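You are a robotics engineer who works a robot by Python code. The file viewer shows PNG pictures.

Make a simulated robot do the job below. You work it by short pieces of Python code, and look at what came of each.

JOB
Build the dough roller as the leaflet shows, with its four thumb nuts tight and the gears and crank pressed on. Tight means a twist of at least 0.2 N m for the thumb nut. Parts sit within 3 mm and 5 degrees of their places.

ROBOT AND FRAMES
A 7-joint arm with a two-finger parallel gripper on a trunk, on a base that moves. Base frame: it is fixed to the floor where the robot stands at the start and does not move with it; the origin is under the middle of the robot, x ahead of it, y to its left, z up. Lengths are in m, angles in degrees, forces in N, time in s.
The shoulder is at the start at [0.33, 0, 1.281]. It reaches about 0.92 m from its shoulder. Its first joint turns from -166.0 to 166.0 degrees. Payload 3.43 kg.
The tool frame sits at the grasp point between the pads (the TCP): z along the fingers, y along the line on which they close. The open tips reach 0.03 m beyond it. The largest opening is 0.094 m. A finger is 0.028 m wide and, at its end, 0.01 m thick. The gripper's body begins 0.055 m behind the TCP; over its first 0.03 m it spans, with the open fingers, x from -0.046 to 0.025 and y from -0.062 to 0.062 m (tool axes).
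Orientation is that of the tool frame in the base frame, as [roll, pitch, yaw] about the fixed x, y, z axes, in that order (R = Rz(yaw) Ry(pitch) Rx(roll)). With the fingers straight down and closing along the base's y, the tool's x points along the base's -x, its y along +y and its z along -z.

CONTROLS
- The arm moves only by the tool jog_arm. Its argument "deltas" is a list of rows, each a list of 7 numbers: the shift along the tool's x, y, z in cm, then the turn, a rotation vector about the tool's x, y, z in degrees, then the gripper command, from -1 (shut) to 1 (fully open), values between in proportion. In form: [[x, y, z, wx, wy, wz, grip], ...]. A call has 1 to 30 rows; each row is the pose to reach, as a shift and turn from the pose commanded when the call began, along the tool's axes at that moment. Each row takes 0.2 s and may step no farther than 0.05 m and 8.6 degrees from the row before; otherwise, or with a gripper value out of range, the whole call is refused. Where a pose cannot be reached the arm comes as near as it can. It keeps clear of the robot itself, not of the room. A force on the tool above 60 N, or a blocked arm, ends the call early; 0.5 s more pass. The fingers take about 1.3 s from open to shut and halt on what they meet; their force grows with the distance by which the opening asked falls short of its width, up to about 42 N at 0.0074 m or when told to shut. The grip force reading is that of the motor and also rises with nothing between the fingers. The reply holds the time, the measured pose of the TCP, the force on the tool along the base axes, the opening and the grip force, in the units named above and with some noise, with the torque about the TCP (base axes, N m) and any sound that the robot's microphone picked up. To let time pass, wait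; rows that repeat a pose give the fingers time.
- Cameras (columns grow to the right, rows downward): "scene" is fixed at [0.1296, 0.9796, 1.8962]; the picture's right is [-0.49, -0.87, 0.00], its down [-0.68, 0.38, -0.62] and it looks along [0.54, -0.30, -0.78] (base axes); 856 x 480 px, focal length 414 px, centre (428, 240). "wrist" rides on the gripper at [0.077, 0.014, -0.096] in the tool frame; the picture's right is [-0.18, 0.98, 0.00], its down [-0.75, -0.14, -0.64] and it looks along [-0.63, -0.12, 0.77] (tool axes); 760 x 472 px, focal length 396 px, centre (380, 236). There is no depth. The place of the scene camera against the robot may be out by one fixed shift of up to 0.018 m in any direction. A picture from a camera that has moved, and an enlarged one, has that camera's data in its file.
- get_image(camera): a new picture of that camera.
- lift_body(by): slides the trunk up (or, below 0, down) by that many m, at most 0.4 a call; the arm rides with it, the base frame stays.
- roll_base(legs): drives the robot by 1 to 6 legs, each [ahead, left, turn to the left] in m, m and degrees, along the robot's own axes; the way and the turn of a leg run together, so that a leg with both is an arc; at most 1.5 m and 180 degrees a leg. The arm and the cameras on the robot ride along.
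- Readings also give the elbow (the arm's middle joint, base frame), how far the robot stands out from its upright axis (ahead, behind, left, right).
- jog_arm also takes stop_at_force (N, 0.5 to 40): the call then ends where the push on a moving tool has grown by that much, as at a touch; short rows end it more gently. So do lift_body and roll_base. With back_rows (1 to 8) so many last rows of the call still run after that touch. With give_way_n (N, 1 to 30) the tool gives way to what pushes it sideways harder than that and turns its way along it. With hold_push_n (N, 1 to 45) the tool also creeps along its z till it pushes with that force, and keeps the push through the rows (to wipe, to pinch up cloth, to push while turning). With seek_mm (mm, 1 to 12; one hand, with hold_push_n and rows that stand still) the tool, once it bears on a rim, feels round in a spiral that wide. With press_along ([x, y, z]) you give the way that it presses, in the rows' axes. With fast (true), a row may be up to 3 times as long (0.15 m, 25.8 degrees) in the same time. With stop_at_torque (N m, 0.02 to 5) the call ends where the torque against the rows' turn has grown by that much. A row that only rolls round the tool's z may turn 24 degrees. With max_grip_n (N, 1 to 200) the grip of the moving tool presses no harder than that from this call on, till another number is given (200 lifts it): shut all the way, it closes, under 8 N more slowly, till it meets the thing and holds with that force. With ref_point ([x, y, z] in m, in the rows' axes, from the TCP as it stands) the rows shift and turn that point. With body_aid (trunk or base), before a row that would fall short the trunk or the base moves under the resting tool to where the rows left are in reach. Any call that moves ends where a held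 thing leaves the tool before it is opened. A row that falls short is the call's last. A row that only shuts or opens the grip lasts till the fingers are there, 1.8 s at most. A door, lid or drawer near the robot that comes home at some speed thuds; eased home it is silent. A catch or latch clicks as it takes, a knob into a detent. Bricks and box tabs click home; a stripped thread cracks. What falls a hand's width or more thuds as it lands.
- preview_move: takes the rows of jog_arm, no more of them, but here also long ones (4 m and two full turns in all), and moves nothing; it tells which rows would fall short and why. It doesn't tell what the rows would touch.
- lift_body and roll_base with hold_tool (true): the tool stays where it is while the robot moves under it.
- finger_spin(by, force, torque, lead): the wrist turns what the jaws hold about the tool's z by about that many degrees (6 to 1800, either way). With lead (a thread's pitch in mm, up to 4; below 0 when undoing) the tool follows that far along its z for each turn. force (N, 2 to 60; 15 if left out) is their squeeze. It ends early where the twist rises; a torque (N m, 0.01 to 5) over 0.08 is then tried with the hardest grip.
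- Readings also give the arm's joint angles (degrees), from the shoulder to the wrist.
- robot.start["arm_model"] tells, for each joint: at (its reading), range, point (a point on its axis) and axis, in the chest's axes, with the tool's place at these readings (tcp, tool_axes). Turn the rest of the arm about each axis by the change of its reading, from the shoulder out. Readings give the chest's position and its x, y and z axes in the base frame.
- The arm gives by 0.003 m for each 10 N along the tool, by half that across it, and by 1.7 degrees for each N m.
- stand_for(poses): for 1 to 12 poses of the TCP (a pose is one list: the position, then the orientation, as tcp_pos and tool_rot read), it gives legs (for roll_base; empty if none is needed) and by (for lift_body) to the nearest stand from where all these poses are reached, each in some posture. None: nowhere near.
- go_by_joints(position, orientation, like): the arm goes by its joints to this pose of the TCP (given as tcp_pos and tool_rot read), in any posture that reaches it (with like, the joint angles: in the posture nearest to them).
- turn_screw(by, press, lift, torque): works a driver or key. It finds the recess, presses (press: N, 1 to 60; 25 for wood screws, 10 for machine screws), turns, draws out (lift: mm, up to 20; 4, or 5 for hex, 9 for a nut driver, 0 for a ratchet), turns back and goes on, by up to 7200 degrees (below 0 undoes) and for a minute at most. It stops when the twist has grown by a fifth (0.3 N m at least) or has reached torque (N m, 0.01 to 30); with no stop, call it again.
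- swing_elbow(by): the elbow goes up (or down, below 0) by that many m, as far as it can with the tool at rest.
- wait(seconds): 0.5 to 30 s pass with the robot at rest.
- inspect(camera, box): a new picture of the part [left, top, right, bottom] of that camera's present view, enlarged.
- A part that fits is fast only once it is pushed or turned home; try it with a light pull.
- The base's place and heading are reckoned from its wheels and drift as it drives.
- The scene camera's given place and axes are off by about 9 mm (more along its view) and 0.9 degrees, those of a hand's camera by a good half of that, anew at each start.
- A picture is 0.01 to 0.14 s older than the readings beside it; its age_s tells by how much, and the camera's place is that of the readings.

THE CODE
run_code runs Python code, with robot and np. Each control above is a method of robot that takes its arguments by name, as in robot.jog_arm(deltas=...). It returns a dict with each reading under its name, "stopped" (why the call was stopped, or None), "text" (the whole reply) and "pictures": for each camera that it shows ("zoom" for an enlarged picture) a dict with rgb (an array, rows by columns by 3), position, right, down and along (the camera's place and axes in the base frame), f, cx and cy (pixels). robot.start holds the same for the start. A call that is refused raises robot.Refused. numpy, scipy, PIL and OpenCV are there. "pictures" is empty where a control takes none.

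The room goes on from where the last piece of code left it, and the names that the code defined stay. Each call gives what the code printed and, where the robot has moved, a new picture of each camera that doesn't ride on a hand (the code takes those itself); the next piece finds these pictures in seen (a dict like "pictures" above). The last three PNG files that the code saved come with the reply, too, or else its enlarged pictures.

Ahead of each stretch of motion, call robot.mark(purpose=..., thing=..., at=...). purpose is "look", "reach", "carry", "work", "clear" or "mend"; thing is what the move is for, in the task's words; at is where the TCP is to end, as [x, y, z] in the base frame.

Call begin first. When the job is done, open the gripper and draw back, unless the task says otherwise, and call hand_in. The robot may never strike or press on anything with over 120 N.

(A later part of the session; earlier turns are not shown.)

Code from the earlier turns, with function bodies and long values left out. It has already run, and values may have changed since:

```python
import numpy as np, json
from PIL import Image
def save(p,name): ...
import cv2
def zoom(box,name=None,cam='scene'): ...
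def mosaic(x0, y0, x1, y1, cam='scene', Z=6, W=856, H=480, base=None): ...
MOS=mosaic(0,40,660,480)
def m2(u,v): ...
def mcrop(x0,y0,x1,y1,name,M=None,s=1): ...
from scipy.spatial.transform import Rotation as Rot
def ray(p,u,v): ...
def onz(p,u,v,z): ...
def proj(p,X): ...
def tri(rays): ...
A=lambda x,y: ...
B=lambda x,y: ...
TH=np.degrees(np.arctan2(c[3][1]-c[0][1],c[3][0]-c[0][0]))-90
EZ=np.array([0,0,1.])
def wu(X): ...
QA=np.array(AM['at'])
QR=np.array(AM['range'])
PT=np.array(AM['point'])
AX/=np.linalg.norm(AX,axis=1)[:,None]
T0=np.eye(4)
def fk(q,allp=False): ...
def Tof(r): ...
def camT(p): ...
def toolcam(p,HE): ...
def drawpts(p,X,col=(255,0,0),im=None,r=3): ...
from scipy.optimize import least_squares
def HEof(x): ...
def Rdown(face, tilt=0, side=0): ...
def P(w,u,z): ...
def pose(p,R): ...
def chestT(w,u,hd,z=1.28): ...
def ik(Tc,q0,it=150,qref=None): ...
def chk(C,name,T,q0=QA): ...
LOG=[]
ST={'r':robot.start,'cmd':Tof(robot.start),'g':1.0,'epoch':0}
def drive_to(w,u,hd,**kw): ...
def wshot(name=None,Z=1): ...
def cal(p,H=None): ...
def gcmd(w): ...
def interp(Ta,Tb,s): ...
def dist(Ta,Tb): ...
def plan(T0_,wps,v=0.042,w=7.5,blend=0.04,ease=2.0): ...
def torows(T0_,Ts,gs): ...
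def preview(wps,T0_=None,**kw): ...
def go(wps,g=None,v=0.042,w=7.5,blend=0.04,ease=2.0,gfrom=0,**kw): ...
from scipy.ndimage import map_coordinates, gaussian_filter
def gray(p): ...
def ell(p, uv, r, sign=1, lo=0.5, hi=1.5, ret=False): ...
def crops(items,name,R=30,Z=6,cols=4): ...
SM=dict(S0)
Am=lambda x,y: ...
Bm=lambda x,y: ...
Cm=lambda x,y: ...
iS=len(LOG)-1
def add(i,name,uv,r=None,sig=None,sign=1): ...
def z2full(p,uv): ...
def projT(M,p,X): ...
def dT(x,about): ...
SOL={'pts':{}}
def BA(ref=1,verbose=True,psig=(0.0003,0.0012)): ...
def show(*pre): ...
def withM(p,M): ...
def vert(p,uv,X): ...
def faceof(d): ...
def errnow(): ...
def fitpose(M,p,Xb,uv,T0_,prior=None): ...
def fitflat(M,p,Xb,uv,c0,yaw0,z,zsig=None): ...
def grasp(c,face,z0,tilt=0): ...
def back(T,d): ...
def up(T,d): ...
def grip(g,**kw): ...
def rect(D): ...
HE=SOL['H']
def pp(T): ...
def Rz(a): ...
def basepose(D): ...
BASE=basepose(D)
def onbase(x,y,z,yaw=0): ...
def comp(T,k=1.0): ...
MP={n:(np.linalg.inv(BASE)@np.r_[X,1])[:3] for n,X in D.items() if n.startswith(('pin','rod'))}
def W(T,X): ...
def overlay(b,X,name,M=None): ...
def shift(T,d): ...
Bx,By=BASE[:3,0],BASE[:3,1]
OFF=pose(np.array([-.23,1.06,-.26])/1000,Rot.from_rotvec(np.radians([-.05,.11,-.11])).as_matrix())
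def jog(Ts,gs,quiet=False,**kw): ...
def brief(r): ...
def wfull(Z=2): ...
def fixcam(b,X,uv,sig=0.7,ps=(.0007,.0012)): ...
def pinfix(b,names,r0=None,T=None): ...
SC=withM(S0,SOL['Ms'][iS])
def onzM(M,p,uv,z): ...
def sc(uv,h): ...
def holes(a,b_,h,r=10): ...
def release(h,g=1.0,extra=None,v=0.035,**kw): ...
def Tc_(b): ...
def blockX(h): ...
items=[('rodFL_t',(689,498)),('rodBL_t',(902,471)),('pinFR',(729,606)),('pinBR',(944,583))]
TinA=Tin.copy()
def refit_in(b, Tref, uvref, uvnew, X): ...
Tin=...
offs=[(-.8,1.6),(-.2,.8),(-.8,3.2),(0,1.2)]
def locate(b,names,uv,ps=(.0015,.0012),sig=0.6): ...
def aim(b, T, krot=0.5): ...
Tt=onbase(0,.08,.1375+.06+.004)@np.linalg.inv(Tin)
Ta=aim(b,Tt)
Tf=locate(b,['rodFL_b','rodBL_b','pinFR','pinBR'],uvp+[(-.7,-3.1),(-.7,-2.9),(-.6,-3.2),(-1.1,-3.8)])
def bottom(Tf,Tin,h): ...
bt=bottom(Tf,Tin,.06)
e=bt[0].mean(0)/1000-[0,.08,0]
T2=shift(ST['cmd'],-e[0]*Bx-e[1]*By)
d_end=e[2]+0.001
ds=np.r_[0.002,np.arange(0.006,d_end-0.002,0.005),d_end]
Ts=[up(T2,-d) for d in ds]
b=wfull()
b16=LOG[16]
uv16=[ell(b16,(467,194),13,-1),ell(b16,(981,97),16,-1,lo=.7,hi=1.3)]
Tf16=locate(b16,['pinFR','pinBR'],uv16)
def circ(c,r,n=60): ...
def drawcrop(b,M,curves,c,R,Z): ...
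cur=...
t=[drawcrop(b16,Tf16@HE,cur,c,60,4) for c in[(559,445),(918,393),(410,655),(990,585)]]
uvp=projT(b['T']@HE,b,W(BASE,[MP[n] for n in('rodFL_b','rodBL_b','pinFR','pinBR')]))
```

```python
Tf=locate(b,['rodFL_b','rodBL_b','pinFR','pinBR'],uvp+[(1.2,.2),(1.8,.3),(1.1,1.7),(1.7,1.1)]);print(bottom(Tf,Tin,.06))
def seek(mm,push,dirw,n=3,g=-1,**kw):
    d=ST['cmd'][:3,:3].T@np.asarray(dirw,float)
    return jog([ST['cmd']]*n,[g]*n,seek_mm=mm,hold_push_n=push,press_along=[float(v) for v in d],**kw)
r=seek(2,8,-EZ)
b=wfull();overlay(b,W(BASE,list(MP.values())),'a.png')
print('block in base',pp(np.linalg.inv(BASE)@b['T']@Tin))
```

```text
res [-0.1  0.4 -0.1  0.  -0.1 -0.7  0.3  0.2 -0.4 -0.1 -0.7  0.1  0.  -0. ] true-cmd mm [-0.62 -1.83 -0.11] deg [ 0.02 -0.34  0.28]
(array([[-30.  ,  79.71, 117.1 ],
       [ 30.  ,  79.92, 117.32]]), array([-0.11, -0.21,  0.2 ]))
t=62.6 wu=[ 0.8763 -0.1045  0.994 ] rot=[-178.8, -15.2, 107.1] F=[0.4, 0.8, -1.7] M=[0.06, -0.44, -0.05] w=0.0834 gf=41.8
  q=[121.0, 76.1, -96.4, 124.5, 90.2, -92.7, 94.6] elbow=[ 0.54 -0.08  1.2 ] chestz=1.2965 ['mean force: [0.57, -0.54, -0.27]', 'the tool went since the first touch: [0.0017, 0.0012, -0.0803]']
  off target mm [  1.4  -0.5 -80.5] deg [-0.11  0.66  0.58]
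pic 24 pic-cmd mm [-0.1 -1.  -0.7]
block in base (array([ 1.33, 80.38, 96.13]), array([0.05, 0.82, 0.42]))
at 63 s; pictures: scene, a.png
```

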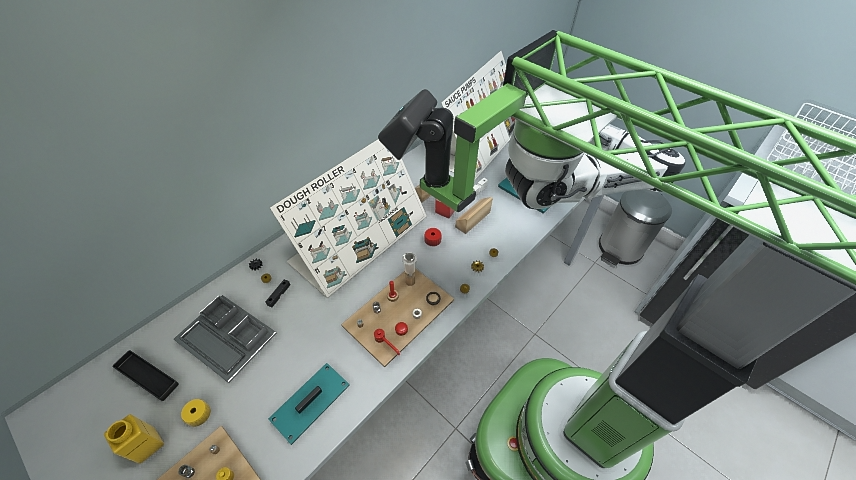

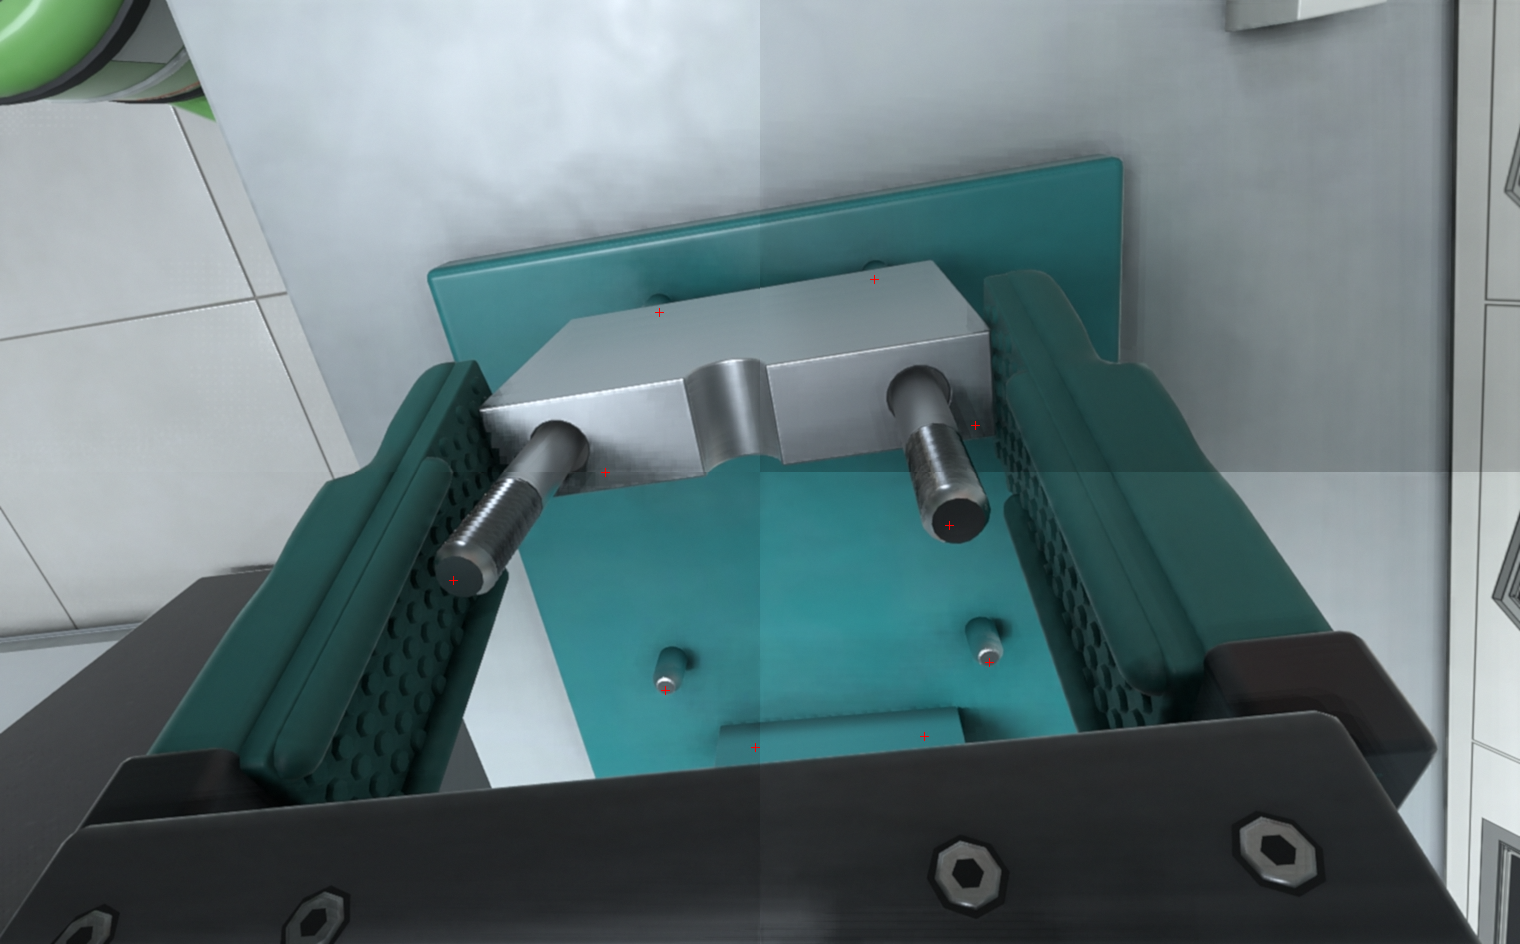

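```python
def relax(r):
    # commanded pose estimated from the measured pose and the arm's known give
    M=Tof(r)@OFF;F=np.array(r.get('mean force',r['contact_force']),float)
    return pose(M[:3,3],Rot.from_rotvec(-np.radians(1.7)*np.array(r['torque'])).as_matrix()@M[:3,:3])
Tf=locate(b,['rodFL_t','rodBL_t','pinFR','pinBR'],[ell(b,(459,575),21,1),ell(b,(957,521),24,1),(666,686),(990,658)]);print(bottom(Tf,Tin,.06),bottom(Tf,Tin,0))
ST['cmd']=pose(Tf[:3,3],relax(ST['r'])[:3,:3])
Tt=onbase(0,.08,.062)@np.linalg.inv(Tin)
h=Tf[2,3]-Tt[2,3];print(h,dist(ST['cmd'],up(Tt,h)))
r=go([up(Tt,h-0.004),up(Tt,-0.0015)],v=0.005,ease=1,blend=0.002,stop_at_force=14)
b=wfull();overlay(b,W(BASE,list(MP.values())),'a.png')
print('block in base',pp(np.linalg.inv(BASE)@b['T']@Tin))
```

```text
res [-0.4 -5.2 -0.9  3.7  1.1  2.7  2.4  0.2 -1.  -0.5 -0.2 -2.3 -5.2 -0.8] true-cmd mm [-1.26 -1.64 -1.02] deg [-0.17 -0.33 -0.14]
(array([[-30.27,  79.22,  36.05],
       [ 29.73,  79.59,  35.5 ]]), array([-0.2 ,  0.53,  0.36])) (array([[-29.72,  79.44,  96.05],
       [ 30.28,  79.81,  95.5 ]]), array([-0.2 ,  0.53,  0.36]))
0.033793138380466714 (np.float64(0.000576084988783837), np.float64(1.6505630747150613))
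t=64.7 wu=[ 0.8753 -0.1043  0.9583] rot=[-180.0, -15.1, 106.5] F=[0.3, -1.1, -1.7] M=[0.03, 0.0, 0.0] w=0.0834 gf=42.2
  q=[122.1, 72.8, -100.3, 123.0, 85.2, -90.2, 93.0] elbow=[ 0.54 -0.07  1.18] chestz=1.2965 
  off target mm [0.8 1.5 0.6] deg [ 0.06 -0.37 -0.41]
pic 25 pic-cmd mm [0.9 2.3 0.3]
block in base (array([ 1.1 , 82.25, 60.76]), array([-0.15, -0.42, -0.38]))
at 65 s; pictures: scene, a.png
```

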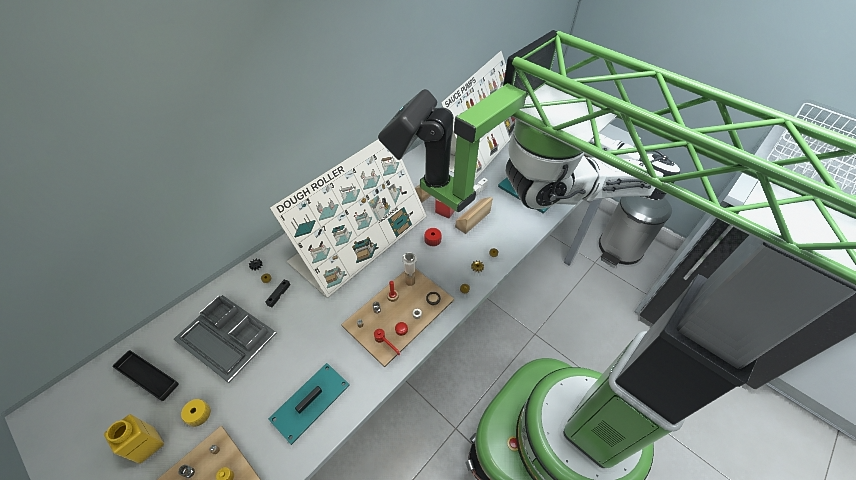

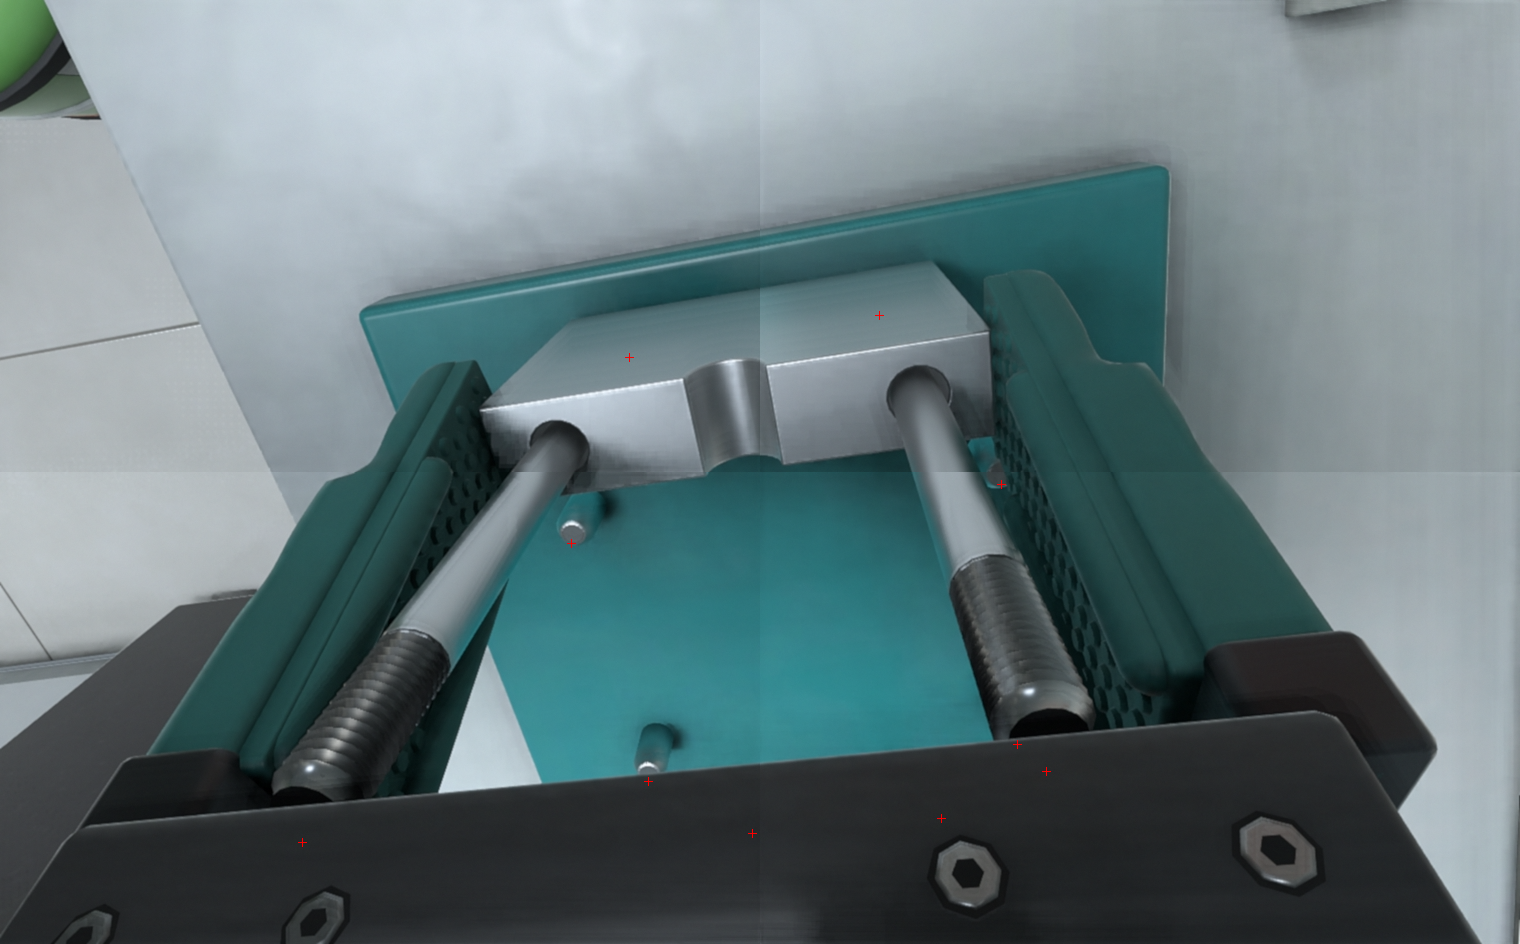

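```python
robot.mark(purpose='clear',thing='second grey bearing block',at=up(ST['cmd'],0.135)[:3,3].tolist())
release(0.135)
b=wfull();overlay(b,W(BASE,list(MP.values())),'a.png')
print('dishwasher',[wu(onz(SC,*a,z)).round(2) for a,z in [((756,387),.1),((641,313),.1),((726,203),.87)]],'leg',wu(onz(SC,568,264,0)).round(2))
tl={'steel':pose(P(.86,-.515,.915),Rdown(9)),'steel hi':pose(P(.86,-.515,1.05),Rdown(9)),
'mid hi':pose(P(.875,-.18,1.08),Rdown(-90)),'mid lo':pose(P(.875,-.18,.96),Rdown(-90)),
'whiteA':grasp(P(1.009,-.015,.894),0,.02,-15),'left hi':grasp(P(.876,-.1,1.07),-90,.02,-15),
'whiteB':grasp(P(1.143,-.613,.894),109.5,.02,-15),'right hi':grasp(P(.874,-.26,1.07),90,.02,-15),
'whiteB b':grasp(P(1.143,-.613,.894),-70.5,.02,15),'right hi b':grasp(P(.874,-.26,1.07),-90,.02,15),
'capA':grasp(P(1.069,-.526,.876),119.7,.02,-15),'gear':pose(P(.875,-.3,.94),Rdown(90,90))}
C=chestT(.55,-.22,-25)
for k,T in tl.items(): chk(C,k,T)
```

```text
t=67.0 wu=[ 0.8731 -0.1023  1.0928] rot=[-180.0, -15.1, 106.5] F=[-0.6, 0.4, -0.4] M=[-0.01, -0.02, -0.01] w=0.0939 gf=0.1
  q=[121.3, 83.0, -83.4, 127.6, 103.6, -97.5, 98.6] elbow=[ 0.54 -0.09  1.26] chestz=1.2967 
  off target mm [-1.4  3.6  0.1] deg [ 0.06 -0.37 -0.41]
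pic 26 pic-cmd mm [-1.4  2.9  1.8]
dishwasher [array([-0.19, -0.56,  0.1 ]), array([ 0.33, -0.57,  0.1 ]), array([ 0.35, -0.55,  0.87])] leg [ 0.77 -0.67  0.  ]
steel        [  75.   73. -107.  123.   66.  -85.   18.] 0.0 elbow [ 0.52 -0.57  1.16]
steel hi     [ 75.  90. -95. 130.  87. -86.  21.] 0.0 elbow [ 0.52 -0.59  1.28]
mid hi       [ 32. 103. -95. 147.  93. -77. 172.] 0.0409 elbow [ 0.78 -0.5   1.36]
mid lo       [  37.   60. -104.  144.   62. -106.  172.] 0.0 elbow [ 0.73 -0.48  1.09]
whiteA       [ -5.  75. -99.  95.  89. -86.  76.] 0.0 elbow [ 0.9  -0.31  1.18]
left hi      [ 28.  96. -91. 147.  91. -69. 172.] 0.0632 elbow [ 0.8  -0.49  1.32]
whiteB       [  28.   77. -100.   55.   69.  -71. -100.] 0.0 elbow [ 0.8  -0.48  1.19]
right hi     [ 36. 103. -94. 147.  92. -91.  -2.] 0.0188 elbow [ 0.76 -0.52  1.36]
whiteB b     [ 28.  73. -92.  54.  62. -75.  77.] 0.0 elbow [ 0.79 -0.48  1.17]
right hi b   [ 35. 107. -96. 147.  93. -87. 172.] 0.022 elbow [ 0.76 -0.51  1.38]
capA         [  44.   76. -107.   92.   59.  -74.  -87.] 0.0 elbow [ 0.71 -0.54  1.18]
gear         [ 77.  38. -90. 100. 129. -96. -82.] 0.0 elbow [ 0.54 -0.45  0.99]
at 67 s; pictures: scene, a.png
```

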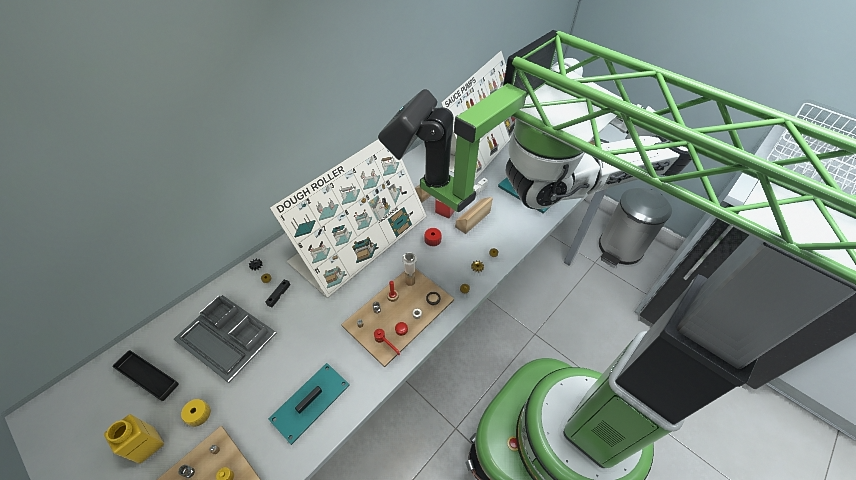

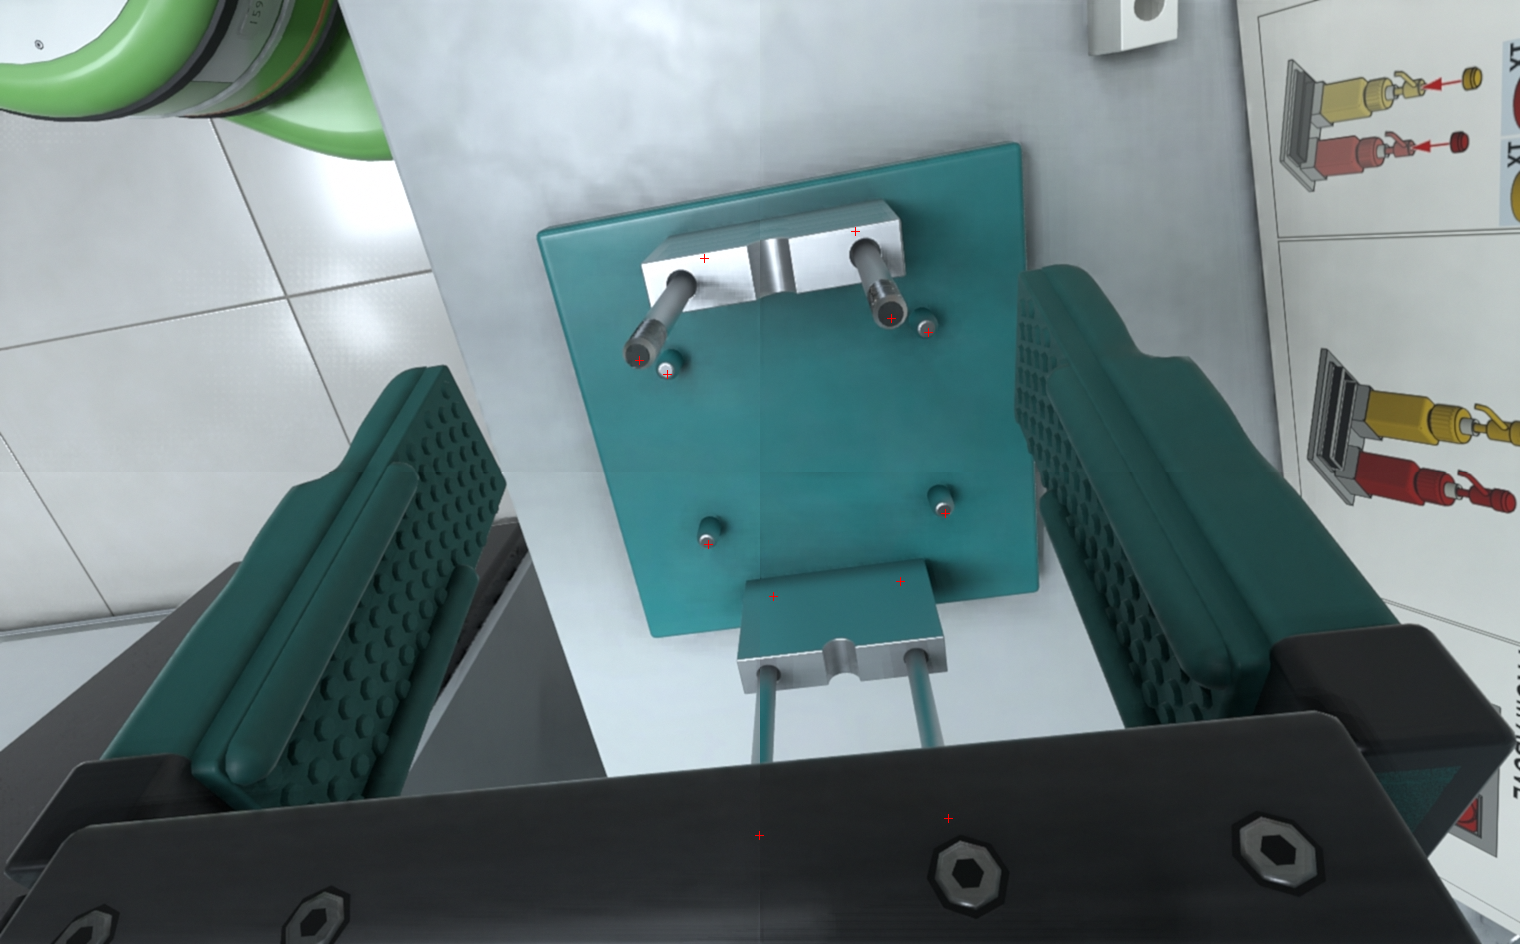

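```python
import time
def rodr(a,t):
    K=np.array([[0,-a[2],a[1]],[a[2],0,-a[0]],[-a[1],a[0],0]]);return np.eye(3)+np.sin(t)*K+(1-np.cos(t))*K@K
KS=[np.array([[0,-a[2],a[1]],[a[2],0,-a[0]],[-a[1],a[0],0]]) for a in AX];KS2=[K@K for K in KS];I3=np.eye(3)
def fk(q,allp=False):
    R=I3;t=np.zeros(3);Pj=np.zeros((7,3));Aj=np.zeros((7,3));th=np.radians(q-QA)
    for i in range(7):
        Pj[i]=R@PT[i]+t;Aj[i]=R@AX[i];R=R@(I3+np.sin(th[i])*KS[i]+(1-np.cos(th[i]))*KS2[i]);t=Pj[i]-R@PT[i]
    T=pose(R@T0[:3,3]+t,R@T0[:3,:3]);return (T,Pj,Aj) if allp else T
def marg(C,T):
    q,e,Pj=ik(np.linalg.inv(C)@T,[50,80,-90,110,85,-88,np.clip(30-faceof(-T[:3,0]+T[:3,2]),-150,150)],40)
    if e>0.002: return -99
    return int(min(np.r_[q-QR[:,0],QR[:,1]-q].min(),q[3]-25))
tl={'st9':pose(P(.86,-.515,.915),Rdown(9)),'st189':pose(P(.86,-.515,.915),Rdown(-171)),
'mid-':pose(P(.875,-.18,1.06),Rdown(-90)),'mid+':pose(P(.875,-.18,1.06),Rdown(90)),
'wA':grasp(P(1.009,-.015,.894),0,.02,-15),'L-':grasp(P(.876,-.1,1.065),-90,.02,-15),'L+':grasp(P(.876,-.1,1.065),90,.02,-15),'L+0':grasp(P(.876,-.1,1.065),90,.02,0),
'wB':grasp(P(1.143,-.613,.894),109.5,.02,-15),'R+':grasp(P(.874,-.26,1.065),90,.02,-15),'R-':grasp(P(.874,-.26,1.065),-90,.02,-15),
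'cA':grasp(P(1.069,-.526,.876),119.7,.02,-15),'gear':pose(P(.875,-.3,.94),Rdown(90,90))}
print(' '*16,' '.join(f'{k:>5s}' for k in tl));t0=time.time()
for st in[(.5,-.25,1.2),(.5,-.25,1.28),(.5,-.32,1.28),(.55,-.22,1.40),(.55,-.15,1.28),(.6,0,1.28),(.6,-.05,1.4),(.65,.05,1.28),(.55,-.05,1.28),(.55,-.45,1.28)]:
    C=chestT(st[0],st[1],-20,st[2]);print(f'{str(st):18s}',' '.join(f'{marg(C,T):5d}' for T in tl.values()))
print(time.time()-t0)
```

```text
st9 st189  mid-  mid+    wA    L-    L+   L+0    wB    R+    R-    cA  gear
(0.5, -0.25, 1.2)     22   -99   -99     9    23   -99    16    14    21     9    10    33    28
(0.5, -0.25, 1.28)    27   -99   -99     8    26   -99    17    12     3     7     7    38    25
(0.5, -0.32, 1.28)    20   -99   -99    11    26   -99    19    18    29    10     2    35    32
(0.55, -0.22, 1.4)    29     9     2     4    32     1     9     5   -99     2     4    39    18
(0.55, -0.15, 1.28)    33     0   -99   -99    26   -99     1   -99   -99   -99     5    41    15
(0.6, 0, 1.28)        35    13   -99   -99    26   -99   -99   -99   -99     0    15    36   -99
(0.6, -0.05, 1.4)     37    13     0     0    30   -99   -99   -99   -99     1    11    30   -99
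(0.65, 0.05, 1.28)    36    22   -99   -99    22   -99   -99   -99   -99     0    18    33   -99
(0.55, -0.05, 1.28)    34     5     2     2    26     1   -99   -99   -99     3    15    35     3
(0.55, -0.45, 1.28)     4   -99   -99    16    25   -99    18    24    32    13   -99    29    27
1.1021718978881836
at 67 s; pictures: none, as the robot has not moved
```

```python
src=np.float32([Am(308,256),Am(668,-55),Am(806,381),Am(503,725)])
Hs=cv2.getPerspectiveTransform(src,np.float32([[0,0],[1600,0],[1600,1120],[0,1120]]))
Image.fromarray(cv2.warpPerspective(MOS,Hs,(1600,1120),flags=cv2.INTER_CUBIC)).save('a.png')
p=zoom([283,205,323,245],'b.png')
p=zoom([345,230,395,270],'c.png')
```

```text
at 67 s; pictures: a.png, b.png, c.png
```

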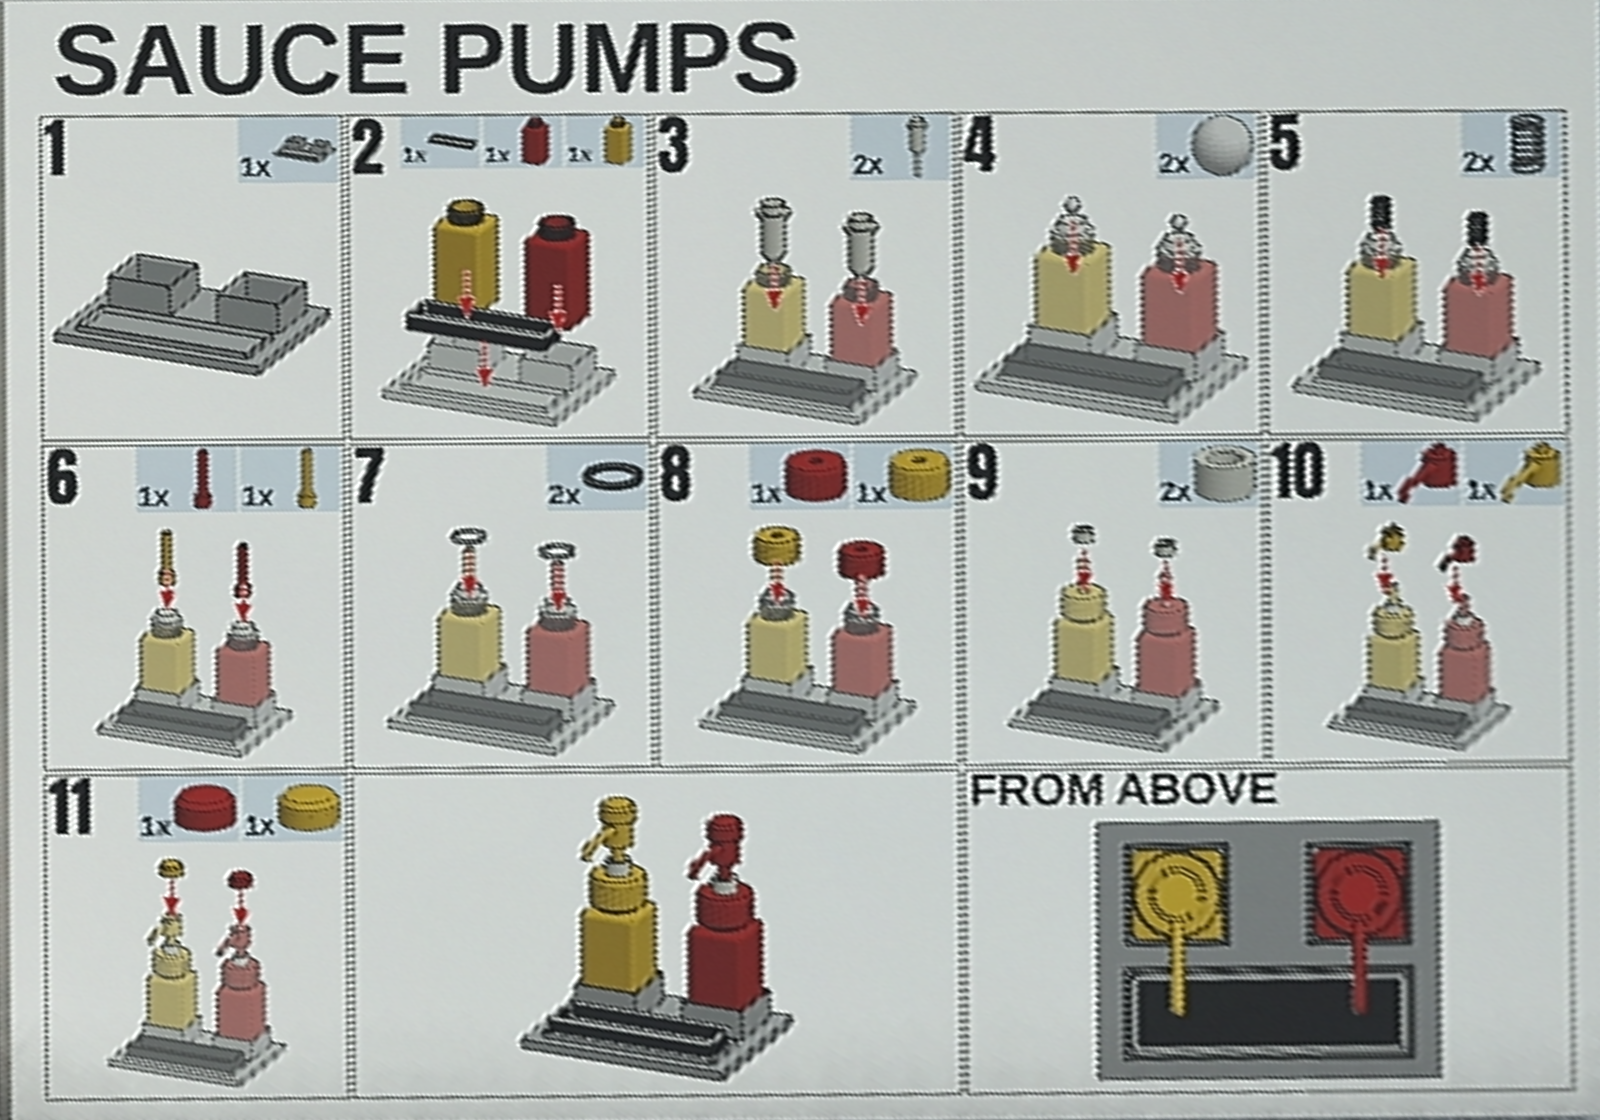

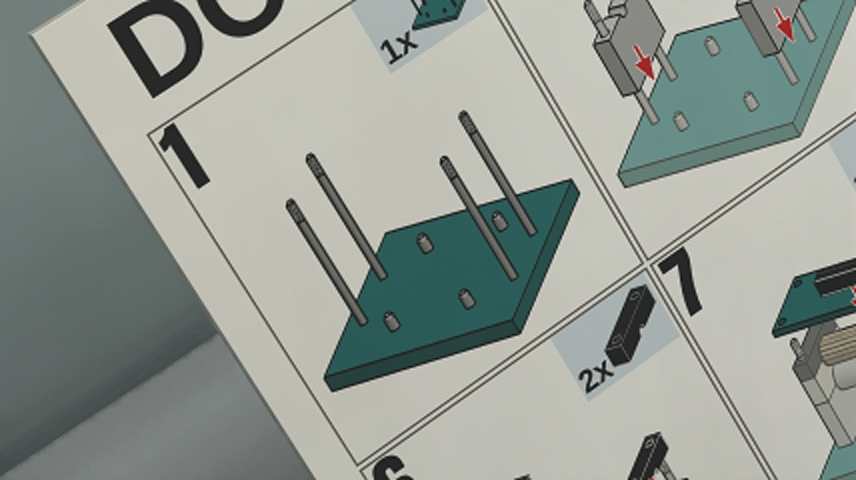

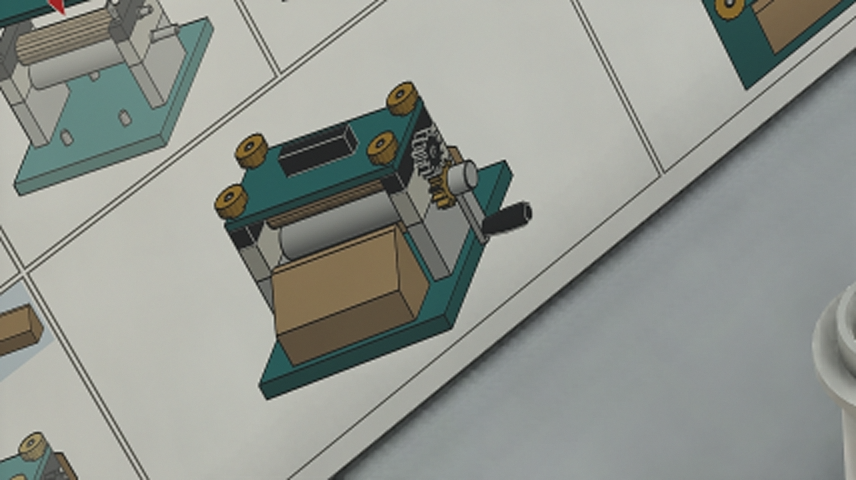

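```python
def marg(C,T,ret=False):
    best=(-99,None)
    for q7 in(-140,0,140):
        q,e,Pj=ik(np.linalg.inv(C)@T,[50,80,-90,110,85,-88,q7],40)
        m=-99 if e>0.002 else int(min(np.r_[q-QR[:,0],QR[:,1]-q].min(),q[3]-25))
        if m>best[0]: best=(m,q.round(0))
    return best if ret else best[0]
tl['wd189']=pose(P(.845,-.445,.915),Rdown(-171));tl['st189hi']=pose(P(.86,-.515,1.02),Rdown(-171));tl['brass']=pose(P(.806,.242,.89),Rdown(60))
print(' '*16,' '.join(f'{k:>5s}' for k in tl))
for st in[(.5,-.29,1.29),(.5,-.29,1.24),(.48,-.29,1.24),(.52,-.33,1.28),(.48,-.32,1.28)]:
    C=chestT(st[0],st[1],-32,st[2]);print(f'{str(st):18s}',' '.join(f'{marg(C,T):5d}' for T in tl.values()))
print('dish rack',[wu(onz(SC,*a,1.0)).round(2) for a in[(803,103),(767,160),(850,118)]])
# roller geometry from earlier views
for i,uvs in{17:[(617,684),(630,742),(917,607),(934,676),(588,722),(1008,622)],12:[(627,641),(640,697),(910,565),(924,630),(602,677),(991,580),(682,740),(946,682),(959,738)]}.items():
    print(i,[wu(onzM(LOG[i]['T']@HE,LOG[i],uv,.893)).round(4)[:2] for uv in uvs])
show('steel','wood')
```

```text
st9 st189  mid-  mid+    wA    L-    L+   L+0    wB    R+    R-    cA  gear wd189 st189hi brass
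(0.5, -0.29, 1.29)    24    23   -99    10    28   -99    20    15    20     8     6    37    32    15    17    38
(0.5, -0.29, 1.24)    20    20   -99    10    25   -99    18    16    28     9     7    38    30    11    16    34
(0.48, -0.29, 1.24)    23    23   -99    13    25   -99    18    20    14    12     9    39    29    15    19    35
(0.52, -0.33, 1.28)    16    16     3     8    28     5    20    16    40     7   -99    36    35     9    10    38
(0.48, -0.32, 1.28)    23    23   -99    15    27   -99    20    22    16    13     4    38    33    16    17    37
dish rack [array([ 0.32, -1.13,  1.  ]), array([ 0.33, -0.66,  1.  ]), array([ 0.17, -1.14,  1.  ])]
17 [array([ 0.7722, -0.4349]), array([ 0.7695, -0.4692]), array([ 0.9094, -0.4125]), array([ 0.9131, -0.4495]), array([ 0.7528, -0.4548]), array([ 0.9461, -0.4254])]
12 [array([ 0.7714, -0.4353]), array([ 0.7692, -0.4699]), array([ 0.9103, -0.4126]), array([ 0.9131, -0.4491]), array([ 0.7533, -0.4549]), array([ 0.9454, -0.4259]), array([ 0.784 , -0.5006]), array([ 0.9206, -0.4813]), array([ 0.924 , -0.5177])]
steel end    [ 0.7632 -0.5249  0.8951] [1.9 1.8 2.3]
steel long   [ 0.9758 -0.4923  0.8936] [2.1 1.8 2.1]
wood end     [ 0.7531 -0.4546  0.8952] [1.6 1.5 2. ]
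wood long    [ 0.9459 -0.4251  0.892 ] [1.8 1.5 2. ]
at 67 s; pictures: none, as the robot has not moved
```

```python
robot.mark(purpose='reach',thing='steel roller',at=P(.853,-.511,.915).tolist())
drive_to(0.22,-0.13,-32)
ST['cmd']=Tof(ST['r'])@OFF
print(faceof(-ST['cmd'][:3,0]))
preview([pose(P(.65,-.62,1.08),Rdown(-150,-8)),pose(P(.87,-.505,1.06),Rdown(-171))])
```

```text
t=70.3 wu=[ 0.4614 -0.6868  1.0941] rot=[179.9, -15.2, 75.2] F=[0.5, -0.3, 0.5] M=[0.0, -0.01, 0.02] w=0.0939 gf=0.0
  q=[121.4, 82.9, -83.4, 127.6, 103.5, -97.4, 98.5] elbow=[ 0.18 -0.5   1.25] chestz=1.297 
stand [ 0.2126 -0.1211  0.    ] -31.53071533269958 [0.568, 0.45, 0.335, 0.449]
-122.31641961878286
13 would fall short: row 8, 9, 10, 11, 12, 13 (row 8: joint 6, 7 at its end (1 is at the shoulder); short by 0.036 m and 3.0 degrees; another posture of the arm reaches the last pose; with body_aid the robot looks for a place from which the rows are in reach)
at 70 s; pictures: scene
```

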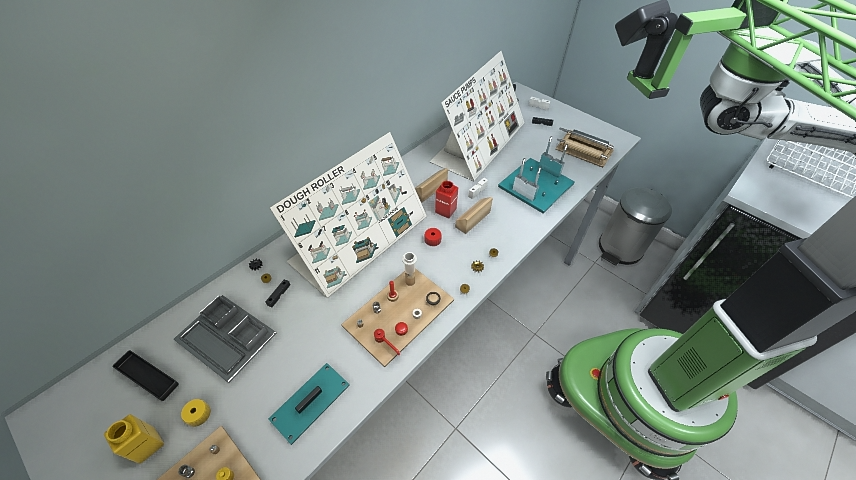

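```python
def chestNow(): return pose(ST['r']['chest position'],np.array(ST['r']['chest axes']).T)
def byjoints(T,like=None):
    Tr=T@np.linalg.inv(OFF)
    kw={} if like is None else {'like':[float(v) for v in like]}
    r=robot.go_by_joints(position=[float(v) for v in Tr[:3,3]],orientation=[float(v) for v in Rot.from_matrix(Tr[:3,:3]).as_euler('xyz',degrees=True)],**kw)
    ST['r']=r;ST['cmd']=T if not r['stopped'] else Tof(r)@OFF;brief(r);return r
Tp=pose(P(.895,-.506,1.04),Rdown(189,-10))
q,e,Pj=ik(np.linalg.inv(chestNow())@Tp,[70,85,-95,125,85,-88,-150],60);print(q,e)
byjoints(Tp,q)
b=wfull();save(b,'a.png')
zoom([530,20,700,170],'b.png')
```

```text
[  54.5654   87.6507  -99.9534  129.8414   75.8934  -75.7544 -144.0045] 1.929242459678483e-16
t=76.7 wu=[ 0.8948 -0.5043  1.0388] rot=[-179.8, -10.2, 26.3] F=[-0.9, 0.2, 0.3] M=[0.02, -0.02, 0.01] w=0.0939 gf=0.1
  q=[54.9, 86.3, -99.4, 129.9, 75.3, -76.9, -144.0] elbow=[ 0.55 -0.66  1.27] chestz=1.2988 
pic 27 pic-cmd mm [ 0.3  0.9 -0.1]
at 77 s; pictures: scene, a.png, b.png
```

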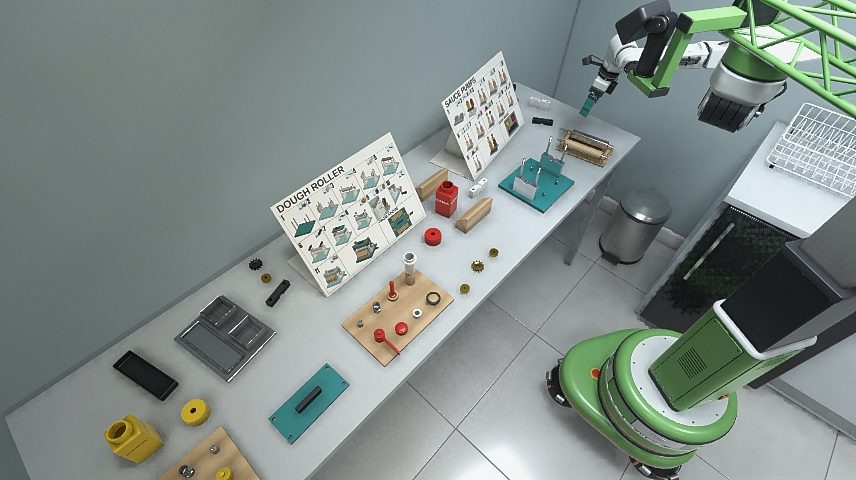

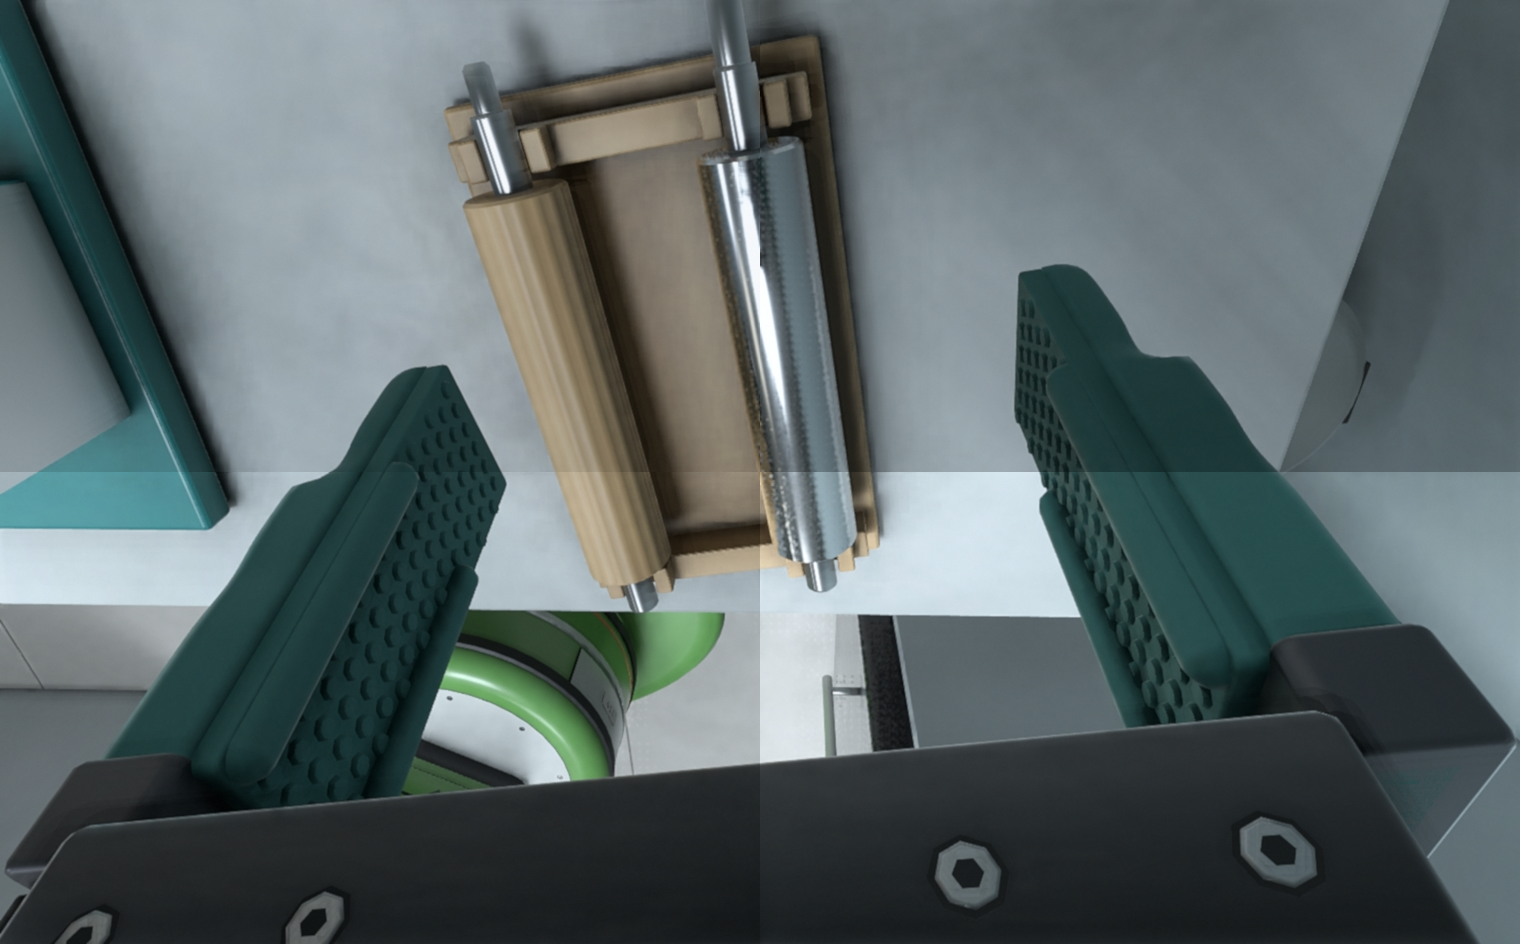

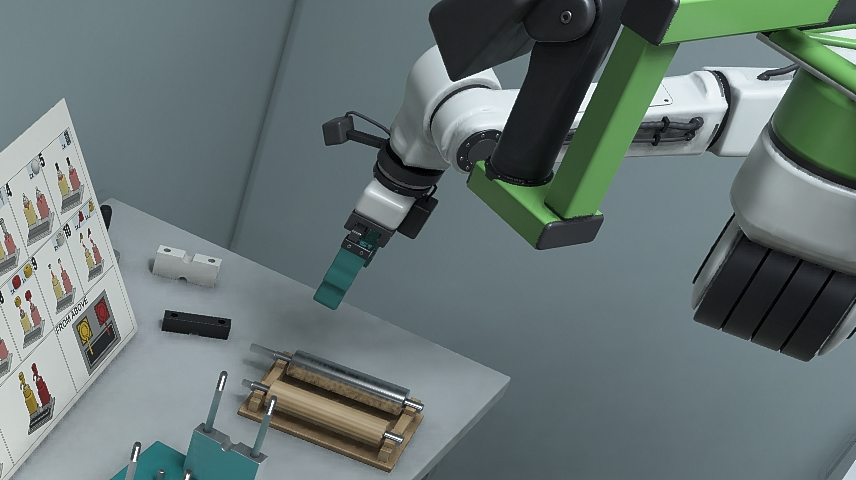

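```python
def sil(Cc,a,b_,r,n=12,t0=0.05,t1=0.95):
    # silhouette lines of a cylinder a..b_ seen from Cc
    ax=(b_-a)/np.linalg.norm(b_-a);v=Cc-a;v=v-ax*(v@ax);d=np.linalg.norm(v);v/=d;s=np.cross(ax,v);c=r/d;sn=np.sqrt(1-c*c)
    return [np.array([a+(b_-a)*t+r*(c*v+sg*sn*s) for t in np.linspace(t0,t1,n)]) for sg in(1,-1)]
def arc(Cc,c,ax,r,a0=-80,a1=80,n=11):
    v=Cc-c;v=v-ax*(v@ax);v/=np.linalg.norm(v);s=np.cross(ax,v);an=np.radians(np.linspace(a0,a1,n))
    return c+r*(np.outer(np.cos(an),v)+np.outer(np.sin(an),s))
def colr(p):
    if 'col' not in p: p['col']=gaussian_filter(p['rgb'].astype(np.float32),(0.8,0.8,0))
    return p['col']
def snap(p,uv,nrm,k):
    ts=np.arange(-k-1,k+1.01,0.25);xs=uv[:,None,0]+nrm[:,None,0]*ts;ys=uv[:,None,1]+nrm[:,None,1]*ts;c=colr(p)
    g=sum(np.gradient(map_coordinates(c[...,j],[ys,xs],order=1,mode='nearest'),axis=1)**2 for j in range(3))**.5
    g=gaussian_filter(g,(0,1.5))
    if p['rgb'].shape[:2]==(944,1520): g=g*((np.abs(xs-759.5)>2.5)&(np.abs(ys-471.5)>2.5))
    g=(g*np.exp(-(ts/(1.3*k))**2))[:,4:-4];j=g.argmax(1);return uv+nrm*ts[4:-4][j][:,None],g.max(1)
def edgefit(model,x0,prior,ks=(8,4,2.5),gmin=0.6,sig=1.0,xprior=None):
    # model(x) -> list of (picture, camera pose, polyline of 3D points)
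    x=np.array(x0,float);prior=np.array(prior,float);xp=np.array(x0 if xprior is None else xprior,float)
    for k in ks:
        tg=[]
        for p,M,X in model(x):
            uv=projT(M,p,X);t=np.gradient(uv,axis=0);nr=np.c_[-t[:,1],t[:,0]];nr/=np.linalg.norm(nr,axis=1)[:,None]+1e-12
            q,g=snap(p,uv,nr,k);Hh,Ww=p['rgb'].shape[:2]
            ok=(g>gmin)&(uv[:,0]>3)&(uv[:,0]<Ww-4)&(uv[:,1]>3)&(uv[:,1]<Hh-4);tg.append((q,nr,ok))
        def f(x): return np.concatenate([((projT(M,p,X)-q)*nr).sum(1)[ok]/sig for(p,M,X),(q,nr,ok) in zip(model(x),tg)]+[(x-xp)/prior])
        s=least_squares(f,x,x_scale=prior,loss='cauchy',f_scale=1.0);x=s.x
    sd=np.sqrt(np.diag(np.linalg.pinv(s.jac.T@s.jac)));n=len(s.fun)-len(x)
    print('edgefit n',n,'median |res|',np.median(np.abs(s.fun[:n])).round(2),'>2px',(np.abs(s.fun[:n])>2).sum());return x,sd
def drawmodel(items,name,pad=30,maxw=760):
    tiles=[];ps=[]
    for p,M,X in items:
        if not any(p is q for q in ps): ps.append(p)
    for p in ps:
        L=[projT(M,p,X) for q,M,X in items if q is p];U=np.vstack(L);lo=U.min(0)-pad;hi=U.max(0)+pad;Z=min(8,maxw/(hi-lo).max())
        t=cv2.warpAffine(p['rgb'],np.array([[Z,0,-Z*lo[0]],[0,Z,-Z*lo[1]]]),(int(Z*(hi-lo)[0]),maxw),flags=cv2.INTER_CUBIC)
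        for uv in L:
            for q in(uv-lo)*Z: cv2.circle(t,tuple(np.round(q*8).astype(int)),10,(255,0,0),-1,cv2.LINE_AA,3)
        tiles.append(t)
    Image.fromarray(np.hstack(tiles)).save(name)
def roller(p,M,c,ax,r,L,far=True,near=True,jour=None):
    a,b_=c-ax*L/2,c+ax*L/2;Cc=M[:3,3];out=[(p,M,X) for X in sil(Cc,a,b_,r)]
    if far: out.append((p,M,arc(Cc,a,ax,r,-70,70)))
    if near: out.append((p,M,arc(Cc,b_,ax,r,-70,70)))
    return out
def dirw(a): return Rz(TH+a)[:,0]
b=LOG[27];M27=Tc_(b)@HE
for nm,uvs in{'steel':[(751,149),(817,547)],'wood':[(516,193),(633,570)]}.items(): print(nm,[wu(onzM(M27,b,uv,.893)) for uv in uvs])
MS=SOL['Ms'][iS]
def model(x):
    # x: wood c(2) yaw | steel c(2) yaw | z r L | epoch shift(3)
    E=dT(np.r_[x[9:11],0,0,0,x[11]],P(.85,-.48,0));Ei=np.linalg.inv(E);out=[]
    cw=P(x[0],x[1],x[6]);cs=P(x[3],x[4],x[6])
    for p,M in[(LOG[12],SOL['Ms'].get(12,LOG[12]['T']@HE)),(LOG[17],LOG[17]['T']@HE),(b,Ei@M27),(SM,MS)]: out+=roller(p,M,cw,dirw(x[2]),x[7],x[8])
    for p,M in[(b,Ei@M27),(SM,MS)]: out+=roller(p,M,cs,dirw(x[5]),x[7],x[8])
    return out
wood27=(onzM(M27,b,(516,193),.893)+onzM(M27,b,(633,570),.893))/2;sh=wood27-P(.841,-.4415,.893)
x0=[.841,-.4415,8.6,.852,-.511,8.6,.893,.016,.14,sh[0],sh[1],0]
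x,sd=edgefit(model,x0,[.005,.005,2,.005,.005,2,.003,.002,.004,.01,.01,.02],ks=(8,6,4,2.5));print(x,sd)
drawmodel(model(x),'a.png',maxw=520)
```

```text
steel [array([ 0.9241, -0.5028,  0.893 ]), array([ 0.7836, -0.524 ,  0.893 ])]
wood [array([ 0.9129, -0.4318,  0.893 ]), array([ 0.7724, -0.453 ,  0.893 ])]
edgefit n 276 median |res| 0.33 >2px 2
[ 0.8433 -0.4417  8.7412  0.8545 -0.5129  8.6568  0.8916  0.0158  0.139   0.0015  0.0007  0.0006] [0.0001 0.0002 0.1069 0.0002 0.0003 0.1704 0.0003 0.0001 0.0002 0.0002 0.0003 0.0024]
at 77 s; pictures: none, as the robot has not moved
```

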